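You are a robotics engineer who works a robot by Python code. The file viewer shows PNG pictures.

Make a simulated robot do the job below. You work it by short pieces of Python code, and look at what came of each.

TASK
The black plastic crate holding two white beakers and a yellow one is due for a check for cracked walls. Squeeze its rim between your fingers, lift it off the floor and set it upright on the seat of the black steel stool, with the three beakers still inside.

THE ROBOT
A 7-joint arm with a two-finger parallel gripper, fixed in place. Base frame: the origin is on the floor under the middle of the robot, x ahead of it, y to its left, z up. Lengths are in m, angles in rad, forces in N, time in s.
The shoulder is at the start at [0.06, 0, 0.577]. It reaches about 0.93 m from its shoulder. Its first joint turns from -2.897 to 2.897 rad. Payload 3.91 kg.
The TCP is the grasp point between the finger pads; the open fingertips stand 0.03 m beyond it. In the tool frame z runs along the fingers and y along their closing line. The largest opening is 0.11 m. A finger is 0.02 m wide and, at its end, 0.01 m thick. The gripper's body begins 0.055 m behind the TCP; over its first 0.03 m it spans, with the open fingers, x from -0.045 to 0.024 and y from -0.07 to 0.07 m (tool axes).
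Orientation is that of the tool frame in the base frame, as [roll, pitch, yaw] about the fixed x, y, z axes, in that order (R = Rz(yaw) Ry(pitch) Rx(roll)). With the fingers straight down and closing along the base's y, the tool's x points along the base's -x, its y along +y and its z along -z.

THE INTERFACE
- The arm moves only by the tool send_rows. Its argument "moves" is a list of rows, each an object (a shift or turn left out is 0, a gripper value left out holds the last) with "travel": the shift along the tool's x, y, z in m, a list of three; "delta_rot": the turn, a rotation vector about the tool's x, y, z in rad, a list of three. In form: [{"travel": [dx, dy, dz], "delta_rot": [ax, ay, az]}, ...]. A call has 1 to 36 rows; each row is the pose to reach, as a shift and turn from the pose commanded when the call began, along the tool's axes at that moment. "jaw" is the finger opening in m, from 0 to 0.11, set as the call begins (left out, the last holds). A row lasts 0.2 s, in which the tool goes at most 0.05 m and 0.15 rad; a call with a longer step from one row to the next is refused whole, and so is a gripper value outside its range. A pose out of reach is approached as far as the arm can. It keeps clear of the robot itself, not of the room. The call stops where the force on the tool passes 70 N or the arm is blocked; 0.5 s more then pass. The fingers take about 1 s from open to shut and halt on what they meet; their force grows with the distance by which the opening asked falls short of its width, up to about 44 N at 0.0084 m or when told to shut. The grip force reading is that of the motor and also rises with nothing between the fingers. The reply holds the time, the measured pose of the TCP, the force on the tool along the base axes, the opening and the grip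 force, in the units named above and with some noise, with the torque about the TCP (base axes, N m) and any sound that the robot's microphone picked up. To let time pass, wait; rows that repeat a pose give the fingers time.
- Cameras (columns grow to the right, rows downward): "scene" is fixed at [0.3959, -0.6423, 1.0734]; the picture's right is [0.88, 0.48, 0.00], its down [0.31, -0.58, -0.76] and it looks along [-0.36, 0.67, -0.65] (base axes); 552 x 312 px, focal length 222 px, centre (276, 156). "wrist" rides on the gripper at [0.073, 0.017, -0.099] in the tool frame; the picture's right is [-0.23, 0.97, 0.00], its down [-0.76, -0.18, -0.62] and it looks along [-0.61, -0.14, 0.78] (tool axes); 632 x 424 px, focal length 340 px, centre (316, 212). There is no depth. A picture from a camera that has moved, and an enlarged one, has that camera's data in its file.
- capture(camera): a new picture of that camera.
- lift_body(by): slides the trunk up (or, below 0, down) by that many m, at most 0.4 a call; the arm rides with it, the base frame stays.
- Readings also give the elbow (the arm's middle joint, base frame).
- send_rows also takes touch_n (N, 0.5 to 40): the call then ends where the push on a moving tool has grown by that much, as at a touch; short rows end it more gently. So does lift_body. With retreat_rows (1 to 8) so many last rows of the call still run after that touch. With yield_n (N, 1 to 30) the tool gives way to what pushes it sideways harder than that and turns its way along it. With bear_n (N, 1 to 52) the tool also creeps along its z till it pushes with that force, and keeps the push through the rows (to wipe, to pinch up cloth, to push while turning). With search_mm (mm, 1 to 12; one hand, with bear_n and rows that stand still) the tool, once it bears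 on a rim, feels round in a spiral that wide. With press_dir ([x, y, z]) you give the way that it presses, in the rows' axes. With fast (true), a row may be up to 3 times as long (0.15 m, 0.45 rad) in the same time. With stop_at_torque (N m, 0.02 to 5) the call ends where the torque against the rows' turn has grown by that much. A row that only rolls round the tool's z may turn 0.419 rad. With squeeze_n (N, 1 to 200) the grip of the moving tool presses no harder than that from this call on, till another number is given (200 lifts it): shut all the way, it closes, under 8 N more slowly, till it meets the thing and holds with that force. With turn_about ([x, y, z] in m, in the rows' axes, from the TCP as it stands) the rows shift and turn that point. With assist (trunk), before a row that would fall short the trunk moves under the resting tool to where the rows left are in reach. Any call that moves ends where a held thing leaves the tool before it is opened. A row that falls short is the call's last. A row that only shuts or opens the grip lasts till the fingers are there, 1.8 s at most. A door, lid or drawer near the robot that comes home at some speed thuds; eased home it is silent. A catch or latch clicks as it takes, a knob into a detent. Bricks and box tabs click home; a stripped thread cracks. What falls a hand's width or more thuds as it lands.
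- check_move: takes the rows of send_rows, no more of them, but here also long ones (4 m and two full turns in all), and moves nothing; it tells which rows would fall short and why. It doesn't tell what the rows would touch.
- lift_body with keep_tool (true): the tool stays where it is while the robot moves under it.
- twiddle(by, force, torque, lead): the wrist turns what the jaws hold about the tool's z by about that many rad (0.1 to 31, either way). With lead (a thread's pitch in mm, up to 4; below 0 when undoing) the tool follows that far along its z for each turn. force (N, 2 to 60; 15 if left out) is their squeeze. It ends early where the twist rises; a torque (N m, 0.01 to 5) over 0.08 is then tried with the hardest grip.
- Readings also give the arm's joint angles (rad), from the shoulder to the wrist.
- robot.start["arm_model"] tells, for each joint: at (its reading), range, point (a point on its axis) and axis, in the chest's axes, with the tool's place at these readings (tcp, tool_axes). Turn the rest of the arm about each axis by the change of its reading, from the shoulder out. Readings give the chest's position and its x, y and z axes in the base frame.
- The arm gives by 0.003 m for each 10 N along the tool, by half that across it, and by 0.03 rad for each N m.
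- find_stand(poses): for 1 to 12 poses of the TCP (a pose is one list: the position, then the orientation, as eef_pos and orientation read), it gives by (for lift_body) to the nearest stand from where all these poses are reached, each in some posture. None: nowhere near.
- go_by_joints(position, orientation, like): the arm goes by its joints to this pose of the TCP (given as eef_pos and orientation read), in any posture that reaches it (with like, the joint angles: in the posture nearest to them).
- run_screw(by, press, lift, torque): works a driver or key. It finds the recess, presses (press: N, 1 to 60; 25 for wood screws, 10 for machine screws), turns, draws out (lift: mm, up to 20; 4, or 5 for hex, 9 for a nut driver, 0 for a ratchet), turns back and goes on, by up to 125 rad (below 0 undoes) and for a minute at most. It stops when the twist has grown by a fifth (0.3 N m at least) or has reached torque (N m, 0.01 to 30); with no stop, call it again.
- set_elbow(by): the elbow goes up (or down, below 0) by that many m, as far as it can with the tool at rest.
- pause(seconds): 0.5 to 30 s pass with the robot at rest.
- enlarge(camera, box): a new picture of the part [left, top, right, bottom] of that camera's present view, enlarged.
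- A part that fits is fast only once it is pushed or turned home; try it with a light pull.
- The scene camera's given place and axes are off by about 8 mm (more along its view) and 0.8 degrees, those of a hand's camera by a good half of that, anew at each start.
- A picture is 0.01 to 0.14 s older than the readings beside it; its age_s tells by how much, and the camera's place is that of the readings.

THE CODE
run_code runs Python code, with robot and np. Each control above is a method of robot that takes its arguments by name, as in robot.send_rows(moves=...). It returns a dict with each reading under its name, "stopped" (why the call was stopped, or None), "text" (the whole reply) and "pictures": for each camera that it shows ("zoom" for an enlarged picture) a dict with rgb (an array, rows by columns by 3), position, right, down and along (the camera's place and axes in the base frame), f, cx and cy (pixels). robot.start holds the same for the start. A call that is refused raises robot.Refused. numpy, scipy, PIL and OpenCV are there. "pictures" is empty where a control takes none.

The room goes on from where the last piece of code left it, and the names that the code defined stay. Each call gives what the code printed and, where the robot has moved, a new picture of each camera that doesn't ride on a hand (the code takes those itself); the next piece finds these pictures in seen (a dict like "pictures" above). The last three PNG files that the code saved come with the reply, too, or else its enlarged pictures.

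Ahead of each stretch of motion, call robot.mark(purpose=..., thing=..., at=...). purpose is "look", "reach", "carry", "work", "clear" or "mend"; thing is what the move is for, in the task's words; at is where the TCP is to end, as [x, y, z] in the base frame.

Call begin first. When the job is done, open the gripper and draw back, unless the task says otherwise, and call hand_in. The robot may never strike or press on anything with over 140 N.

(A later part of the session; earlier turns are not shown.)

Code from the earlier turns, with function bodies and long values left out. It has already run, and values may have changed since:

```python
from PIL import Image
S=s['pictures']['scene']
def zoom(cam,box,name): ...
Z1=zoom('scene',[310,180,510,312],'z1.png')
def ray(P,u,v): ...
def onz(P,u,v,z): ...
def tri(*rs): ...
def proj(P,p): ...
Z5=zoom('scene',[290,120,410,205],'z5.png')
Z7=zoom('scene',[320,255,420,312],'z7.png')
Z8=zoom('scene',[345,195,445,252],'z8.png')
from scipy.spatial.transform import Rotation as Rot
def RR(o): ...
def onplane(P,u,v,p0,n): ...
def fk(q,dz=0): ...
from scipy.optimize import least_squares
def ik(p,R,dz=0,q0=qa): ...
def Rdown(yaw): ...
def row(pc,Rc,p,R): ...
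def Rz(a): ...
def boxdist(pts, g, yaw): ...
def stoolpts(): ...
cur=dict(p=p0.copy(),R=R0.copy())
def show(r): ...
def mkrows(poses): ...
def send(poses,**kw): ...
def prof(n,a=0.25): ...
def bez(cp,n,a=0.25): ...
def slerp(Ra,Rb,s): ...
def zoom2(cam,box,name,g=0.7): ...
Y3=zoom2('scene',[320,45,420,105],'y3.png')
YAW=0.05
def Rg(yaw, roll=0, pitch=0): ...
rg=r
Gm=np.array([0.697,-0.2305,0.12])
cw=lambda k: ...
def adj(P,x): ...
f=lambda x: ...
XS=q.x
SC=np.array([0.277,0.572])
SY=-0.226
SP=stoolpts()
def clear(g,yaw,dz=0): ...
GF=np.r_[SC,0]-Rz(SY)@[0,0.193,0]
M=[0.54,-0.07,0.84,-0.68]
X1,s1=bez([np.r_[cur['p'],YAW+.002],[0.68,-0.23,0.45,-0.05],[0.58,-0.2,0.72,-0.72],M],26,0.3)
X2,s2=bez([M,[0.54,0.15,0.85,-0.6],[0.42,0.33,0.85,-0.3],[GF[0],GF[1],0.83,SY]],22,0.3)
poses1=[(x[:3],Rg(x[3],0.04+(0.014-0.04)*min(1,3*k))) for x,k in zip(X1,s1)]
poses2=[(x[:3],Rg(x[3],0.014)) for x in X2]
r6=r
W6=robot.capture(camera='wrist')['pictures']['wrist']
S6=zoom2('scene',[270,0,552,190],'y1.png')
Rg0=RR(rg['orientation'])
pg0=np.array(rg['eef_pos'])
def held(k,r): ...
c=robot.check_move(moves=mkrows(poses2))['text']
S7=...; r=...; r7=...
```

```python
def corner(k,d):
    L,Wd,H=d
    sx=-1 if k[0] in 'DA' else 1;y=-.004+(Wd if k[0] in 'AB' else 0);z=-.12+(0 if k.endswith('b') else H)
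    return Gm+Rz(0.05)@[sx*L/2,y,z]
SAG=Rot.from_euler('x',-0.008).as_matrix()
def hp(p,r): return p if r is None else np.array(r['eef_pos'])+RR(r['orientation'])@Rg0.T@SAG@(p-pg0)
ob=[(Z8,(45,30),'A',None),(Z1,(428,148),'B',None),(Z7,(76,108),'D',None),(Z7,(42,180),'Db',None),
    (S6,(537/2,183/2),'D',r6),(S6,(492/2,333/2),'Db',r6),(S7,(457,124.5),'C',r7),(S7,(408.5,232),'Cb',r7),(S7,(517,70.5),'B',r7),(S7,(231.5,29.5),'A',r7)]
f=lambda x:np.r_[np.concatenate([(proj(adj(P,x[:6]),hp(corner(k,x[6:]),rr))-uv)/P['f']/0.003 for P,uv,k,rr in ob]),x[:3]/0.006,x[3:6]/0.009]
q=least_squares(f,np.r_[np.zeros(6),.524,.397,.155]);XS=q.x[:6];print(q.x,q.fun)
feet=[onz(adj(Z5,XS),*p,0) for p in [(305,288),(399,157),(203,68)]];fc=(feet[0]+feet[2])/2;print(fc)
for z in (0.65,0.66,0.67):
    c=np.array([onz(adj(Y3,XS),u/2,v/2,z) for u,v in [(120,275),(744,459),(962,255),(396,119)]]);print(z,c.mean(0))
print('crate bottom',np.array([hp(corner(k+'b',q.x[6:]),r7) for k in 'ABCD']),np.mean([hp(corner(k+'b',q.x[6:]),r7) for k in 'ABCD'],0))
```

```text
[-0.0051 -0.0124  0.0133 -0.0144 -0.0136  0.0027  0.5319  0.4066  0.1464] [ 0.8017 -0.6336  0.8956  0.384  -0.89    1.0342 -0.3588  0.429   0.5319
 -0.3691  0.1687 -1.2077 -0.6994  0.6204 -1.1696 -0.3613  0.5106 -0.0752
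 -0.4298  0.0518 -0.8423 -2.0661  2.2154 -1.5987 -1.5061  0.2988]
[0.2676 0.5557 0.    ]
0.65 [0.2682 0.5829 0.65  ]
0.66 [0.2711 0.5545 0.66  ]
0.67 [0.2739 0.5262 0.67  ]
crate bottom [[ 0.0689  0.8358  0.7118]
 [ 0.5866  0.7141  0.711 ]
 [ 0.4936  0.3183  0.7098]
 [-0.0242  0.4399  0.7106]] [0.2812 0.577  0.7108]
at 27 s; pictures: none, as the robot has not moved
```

```python
ps=cur['p'].copy();d=np.array([-0.007,-0.012])
zs=np.r_[0.827,0.822,0.817,0.812,0.807,0.802,0.797,0.793,np.arange(0.790,0.759,-0.002)]
poses=[(np.r_[ps[:2]+d*min(1,(0.83-z)/0.033),z],Rg(SY,0.011)) for z in zs]
robot.mark(purpose='carry',thing='black plastic crate',at=[ps[0]+d[0],ps[1]+d[1],0.78])
r=send(poses,touch_n=6);r8=r
W8=robot.capture(camera='wrist')['pictures']['wrist']
Image.fromarray(W8['rgb']).resize((1264,848),Image.LANCZOS).save('w.png')
S8=zoom2('scene',[270,0,470,120],'y1.png')
```

```text
clock: 31.1
eef_pos: [0.2259, 0.3685, 0.7791]
orientation: [3.123, 0.128, 2.907]
wrist_force: [-0.4, 0.5, -8.4]
moment: [-2.15, 0.25, -0.03]
grip_width: 0.006
grip_force: 43.9
joint angles: [-1.047, 0.023, 0.164, 1.562, -0.126, 1.52, 1.449]
elbow: [0.0792, 0.045, 0.9526]
joints allow a turn about the tool's z of: [1.571, -4.363]
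trunk travel left (down, up): [-0.133, 0.057]
chest position: [0.0011, 0.0016, 0.5776]
chest axes: [[1.0, 0.0, -0.0006], [0.0, 1.0, -0.0036], [0.0006, 0.0036, 1.0]]
stopped in row 17: the force on the tool changed by as much as was asked; the commanded pose now lies on the row's line, as far along as the tool got
at 31 s; pictures: scene, w.png, y1.png
```

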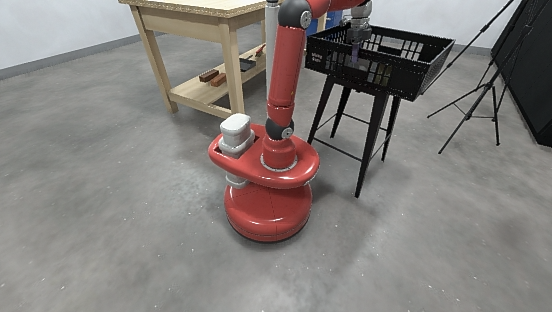

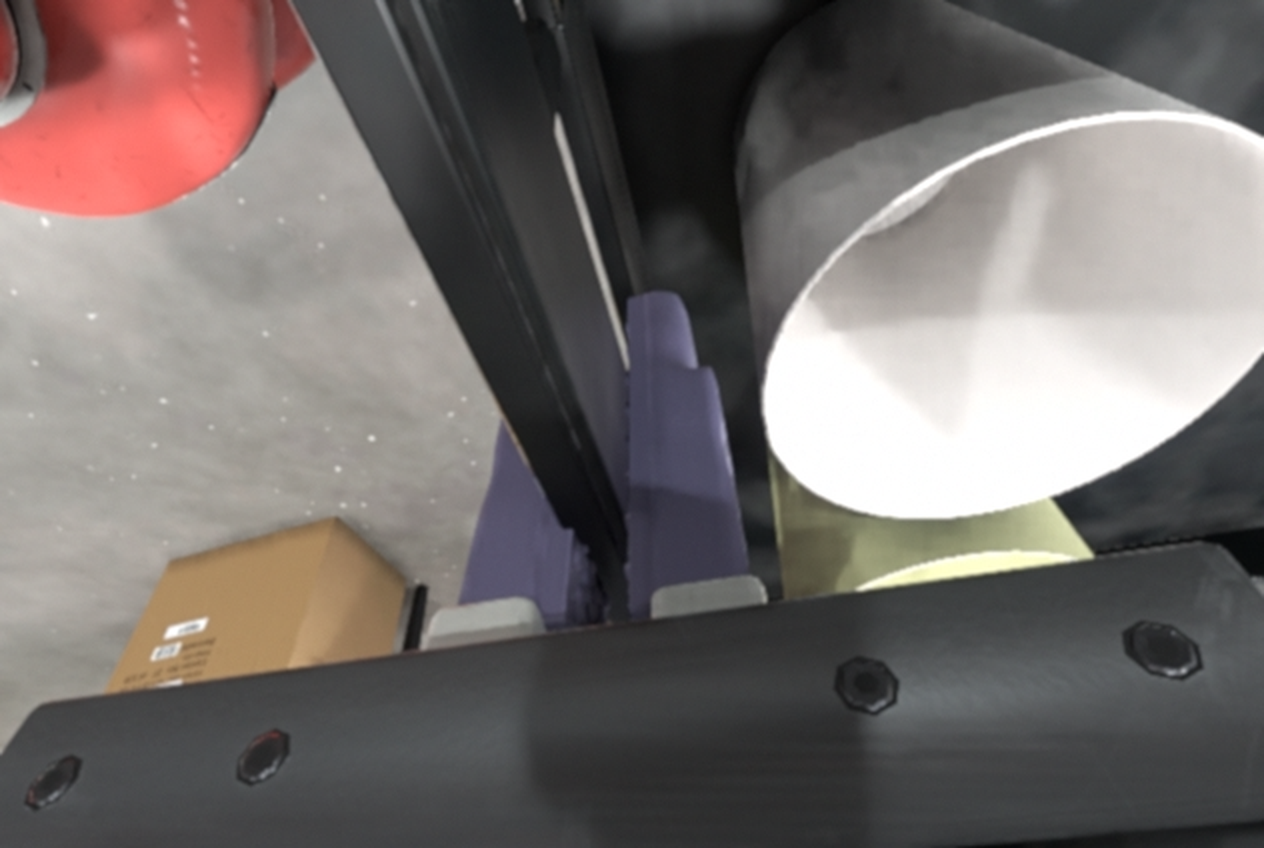

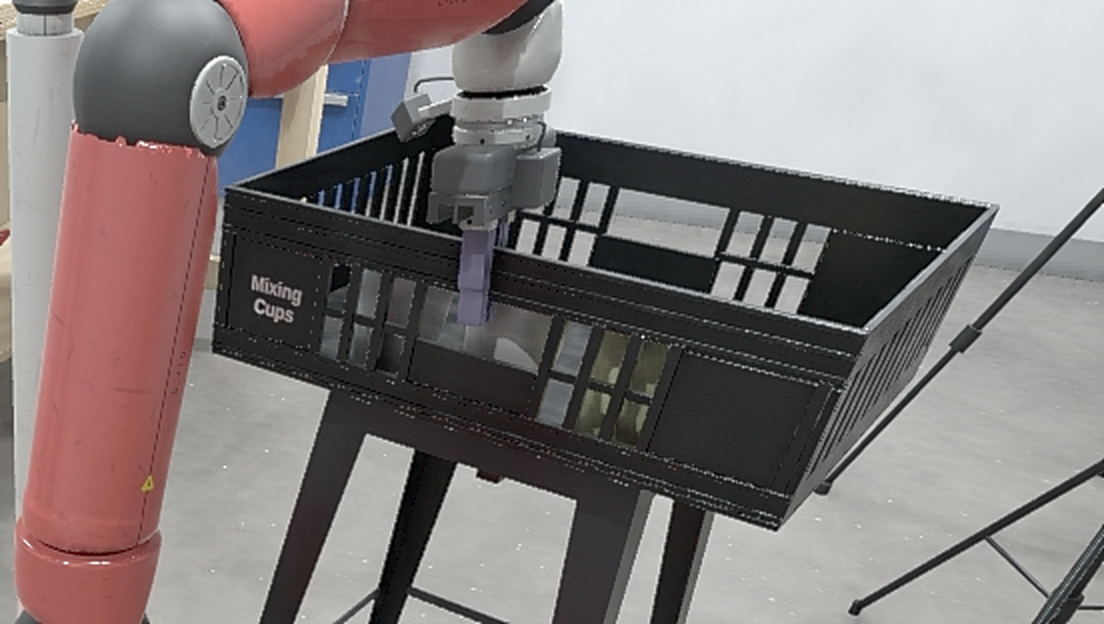

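```python
ax=Rz(SY)@[1,0,0];ps=cur['p'].copy();Rs=cur['R'].copy()
poses=[(ps+s*(Rz(SY)@[0,0.002,-0.0003]),Rot.from_rotvec(-0.018*s*ax).as_matrix()@Rs) for s in (0.33,0.67,1)]
robot.mark(purpose='carry',thing='black plastic crate',at=poses[-1][0].tolist())
r=send(poses);r9=r
```

```text
clock: 31.7
eef_pos: [0.2266, 0.3716, 0.7806]
orientation: [3.134, 0.127, 2.913]
wrist_force: [0.1, -1.5, -5.8]
moment: [-1.75, 0.93, 0.13]
grip_width: 0.006
grip_force: 43.7
joint angles: [-1.049, 0.038, 0.168, 1.543, -0.131, 1.536, 1.447]
elbow: [0.0784, 0.0475, 0.949]
joints allow a turn about the tool's z of: [1.571, -4.363]
trunk travel left (down, up): [-0.133, 0.057]
chest position: [0.001, 0.0014, 0.5776]
chest axes: [[1.0, 0.0, -0.0006], [0.0, 1.0, -0.0034], [0.0006, 0.0034, 1.0]]
at 32 s; pictures: scene
```

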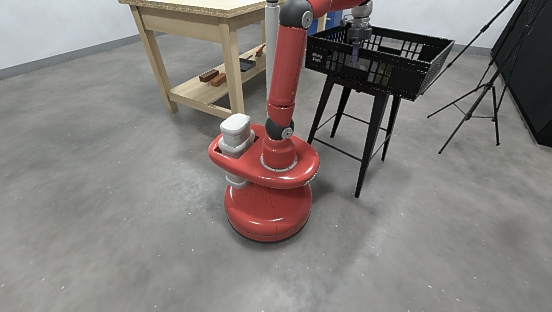

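```python
robot.mark(purpose='clear',thing='black plastic crate',at=cur['p'].tolist())
r=send([(cur['p'],cur['R'])],jaw=0.02)
W9=robot.capture(camera='wrist')['pictures']['wrist']
Image.fromarray(W9['rgb']).resize((1264,848),Image.LANCZOS).save('w.png')
S9=zoom2('scene',[270,0,470,120],'y1.png')
```

```text
clock: 34.1
eef_pos: [0.2253, 0.3668, 0.7798]
orientation: [-3.13, 0.119, 2.916]
wrist_force: [-0.3, -0.1, -0.4]
mean force: [-0.23, -0.4, -0.96]
moment: [-0.01, 0.02, -0.02]
grip_width: 0.02
grip_force: 0.0
joint angles: [-1.045, 0.037, 0.169, 1.548, -0.127, 1.548, 1.443]
elbow: [0.0817, 0.0488, 0.9524]
joints allow a turn about the tool's z of: [1.571, -4.363]
trunk travel left (down, up): [-0.133, 0.057]
chest position: [0.0004, 0.0014, 0.5777]
chest axes: [[1.0, 0.0, -0.0003], [0.0, 1.0, -0.0028], [0.0003, 0.0028, 1.0]]
at 34 s; pictures: scene, w.png, y1.png
```

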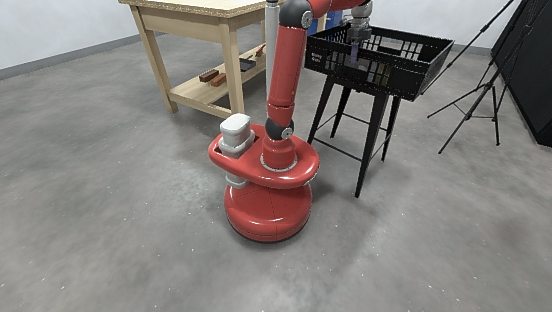

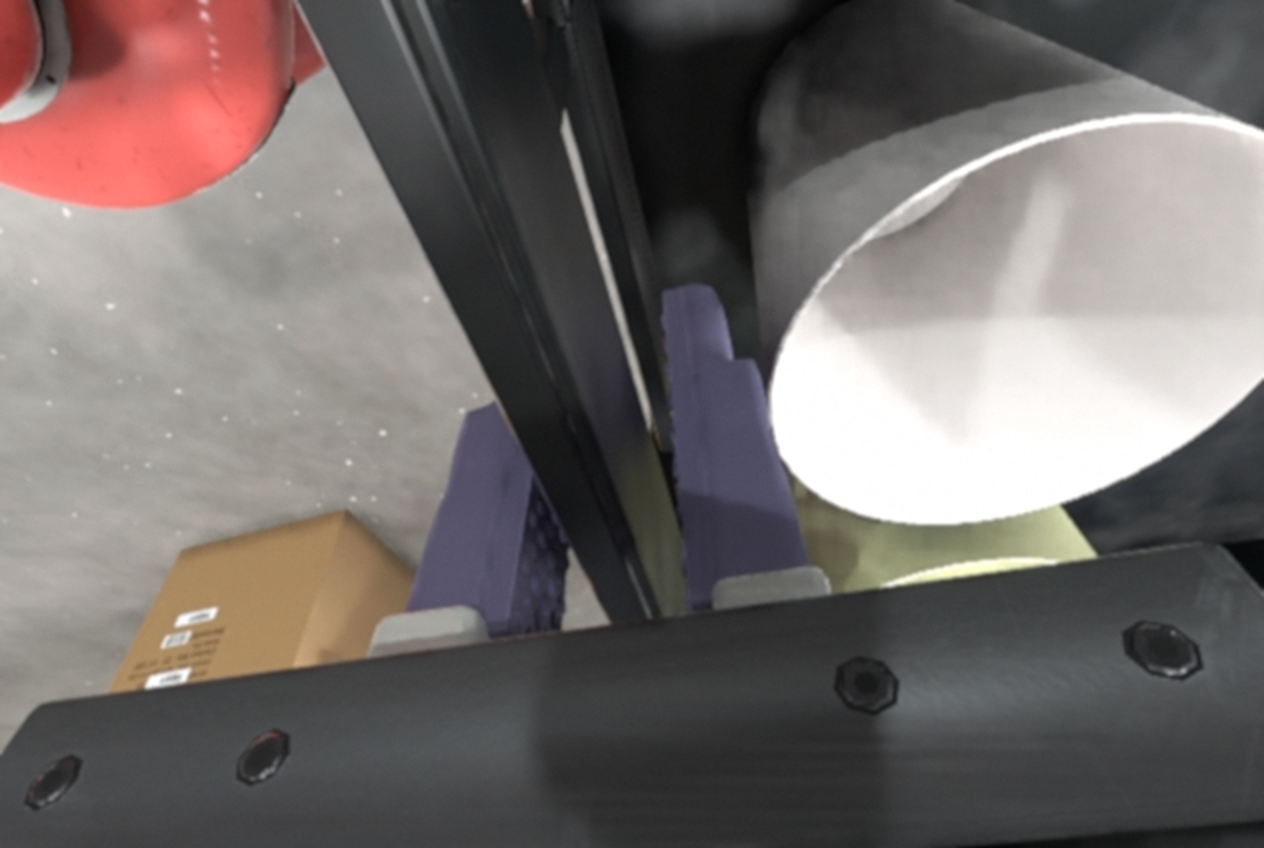

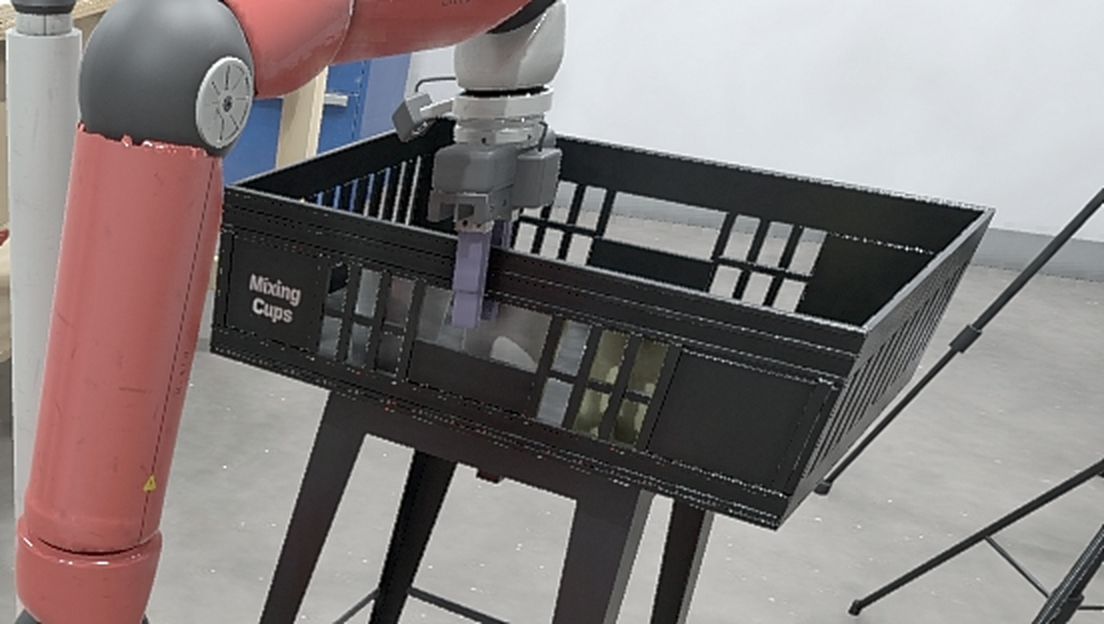

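```python
ps=cur['p'].copy();Rs=cur['R'].copy()
A=[(ps+[0,0,z],Rs) for z in (0.01,0.032,0.06,0.085)]
E=ps+[0.0,-0.06,0.17];RE=Rot.from_rotvec(0.25*ax).as_matrix()@Rs
X,s=bez([A[-1][0],ps+[0,0,0.14],E],5,0.3)
B=[(x,slerp(Rs,RE,k)) for x,k in zip(X,s)]
c=robot.check_move(moves=mkrows(A+B))['text'];print(c)
if 'every row' in c:
    robot.mark(purpose='clear',thing='black plastic crate',at=E.tolist())
    r=send(A)
    if r['stopped'] is None and abs(r['wrist_force'][2])<3: r=send(B,jaw=0.11)
    W10=robot.capture(camera='wrist')['pictures']['wrist']
    Image.fromarray(W10['rgb']).resize((1264,848),Image.LANCZOS).save('w.png')
    S10=zoom2('scene',[270,0,470,120],'y1.png')
```

```text
every row is in reach
clock: 35.4
eef_pos: [0.227, 0.3722, 0.8615]
orientation: [-3.13, 0.119, 2.916]
wrist_force: [-1.2, -0.3, -1.0]
moment: [0.02, -0.02, 0.01]
grip_width: 0.02
grip_force: 0.0
joint angles: [-1.049, 0.105, 0.185, 1.225, -0.143, 1.803, 1.426]
elbow: [0.0912, 0.0714, 0.9458]
joints allow a turn about the tool's z of: [1.571, -4.363]
trunk travel left (down, up): [-0.133, 0.057]
chest position: [0.0004, 0.0015, 0.5777]
chest axes: [[1.0, 0.0, -0.0003], [0.0, 1.0, -0.0029], [0.0003, 0.0029, 1.0]]
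clock: 36.8
eef_pos: [0.2288, 0.3124, 0.9474]
orientation: [2.897, 0.116, 2.888]
wrist_force: [0.1, -0.8, -0.4]
moment: [0.01, 0.01, 0.01]
grip_width: 0.1097
grip_force: 0.1
joint angles: [-0.962, -0.079, 0.129, 1.171, -0.047, 1.78, 1.318]
elbow: [0.064, 0.0086, 0.9541]
joints allow a turn about the tool's z of: [1.571, -4.363]
trunk travel left (down, up): [-0.133, 0.057]
chest position: [0.0003, 0.0011, 0.5777]
chest axes: [[1.0, 0.0, -0.0001], [0.0, 1.0, -0.0022], [0.0001, 0.0022, 1.0]]
at 37 s; pictures: scene, w.png, y1.png
```

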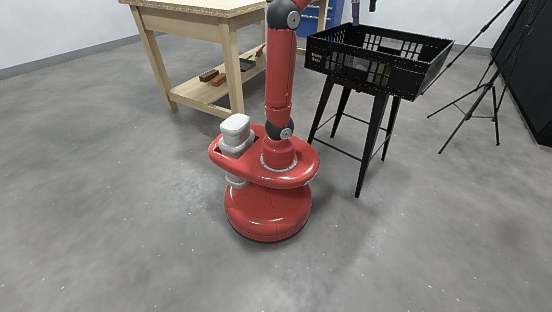

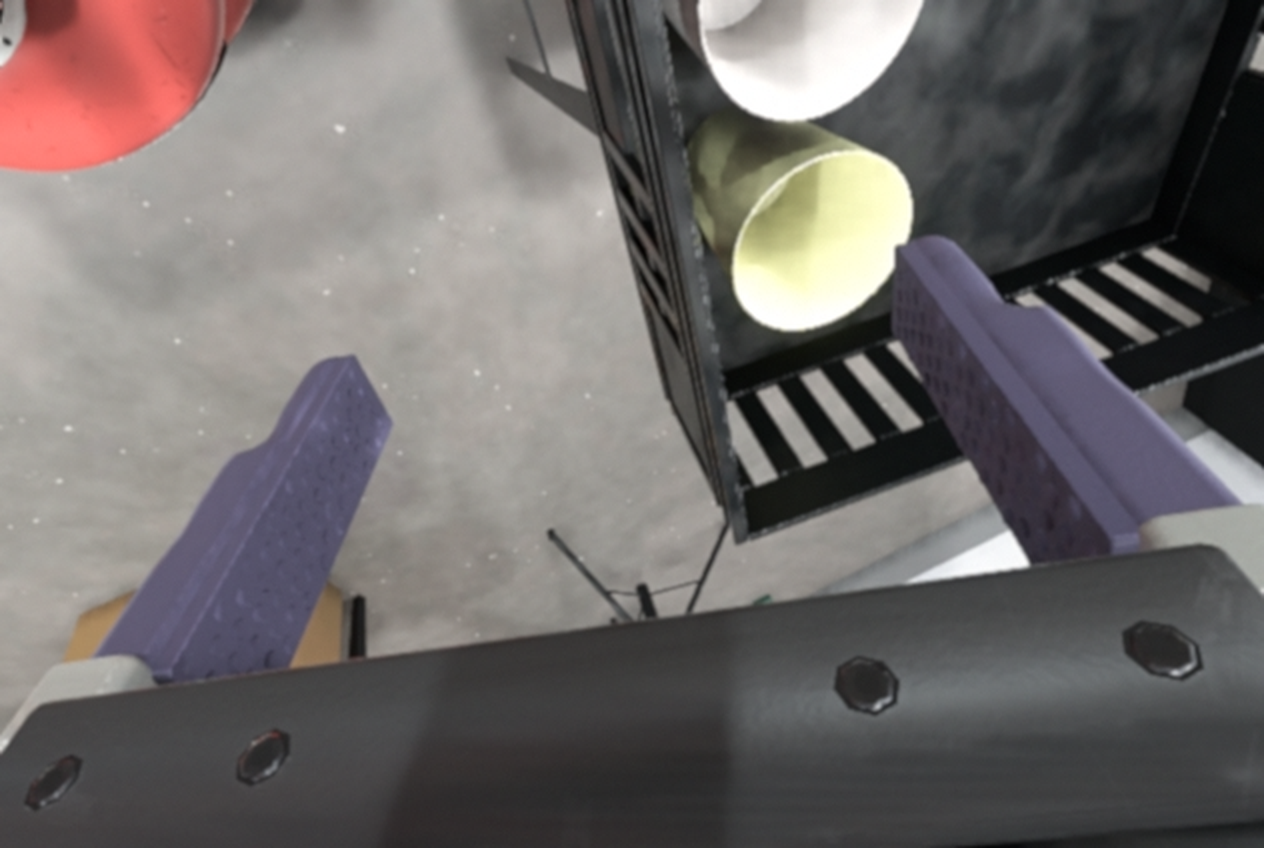

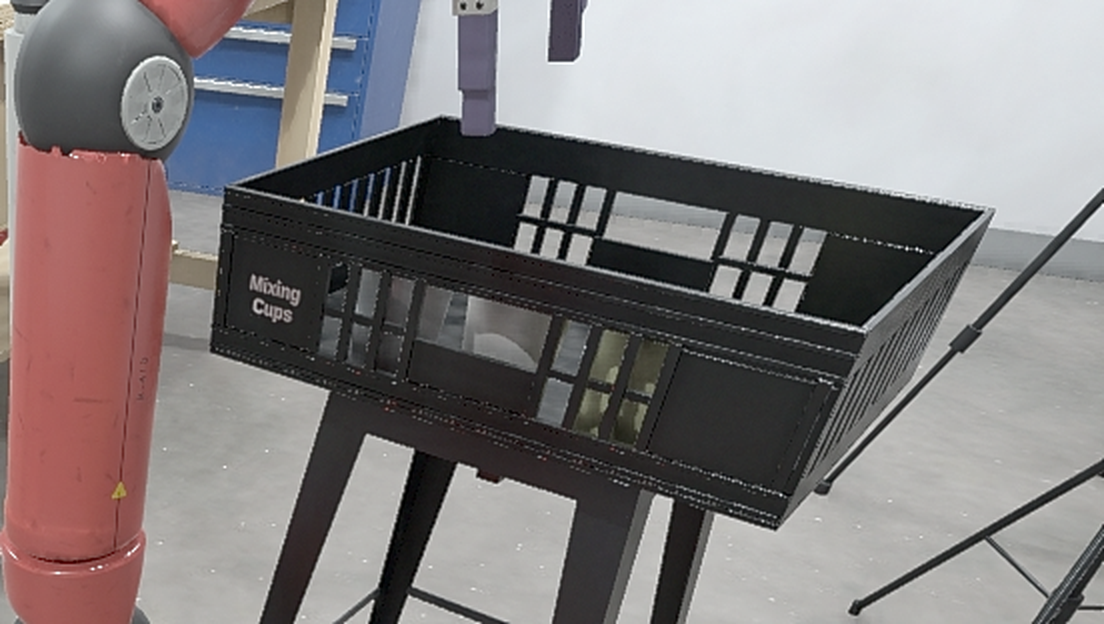

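```python
_=zoom2('scene',[318,40,402,90],'y1.png',0.55)
```

```text
at 37 s; pictures: y1.png
```

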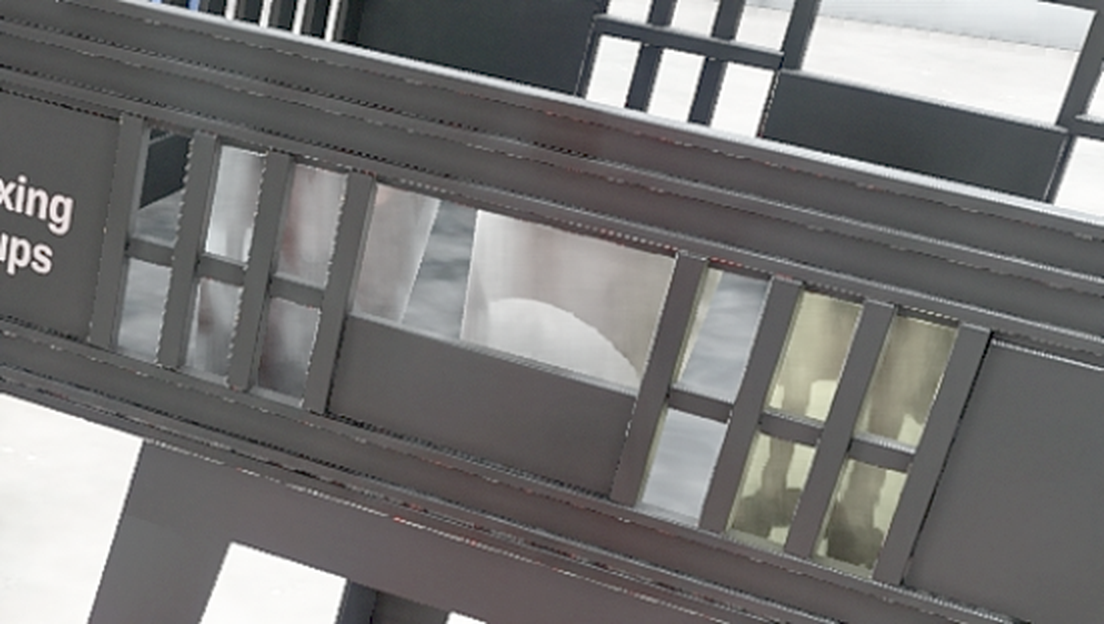

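Request:
hand_in()

```text
Handed in.
```

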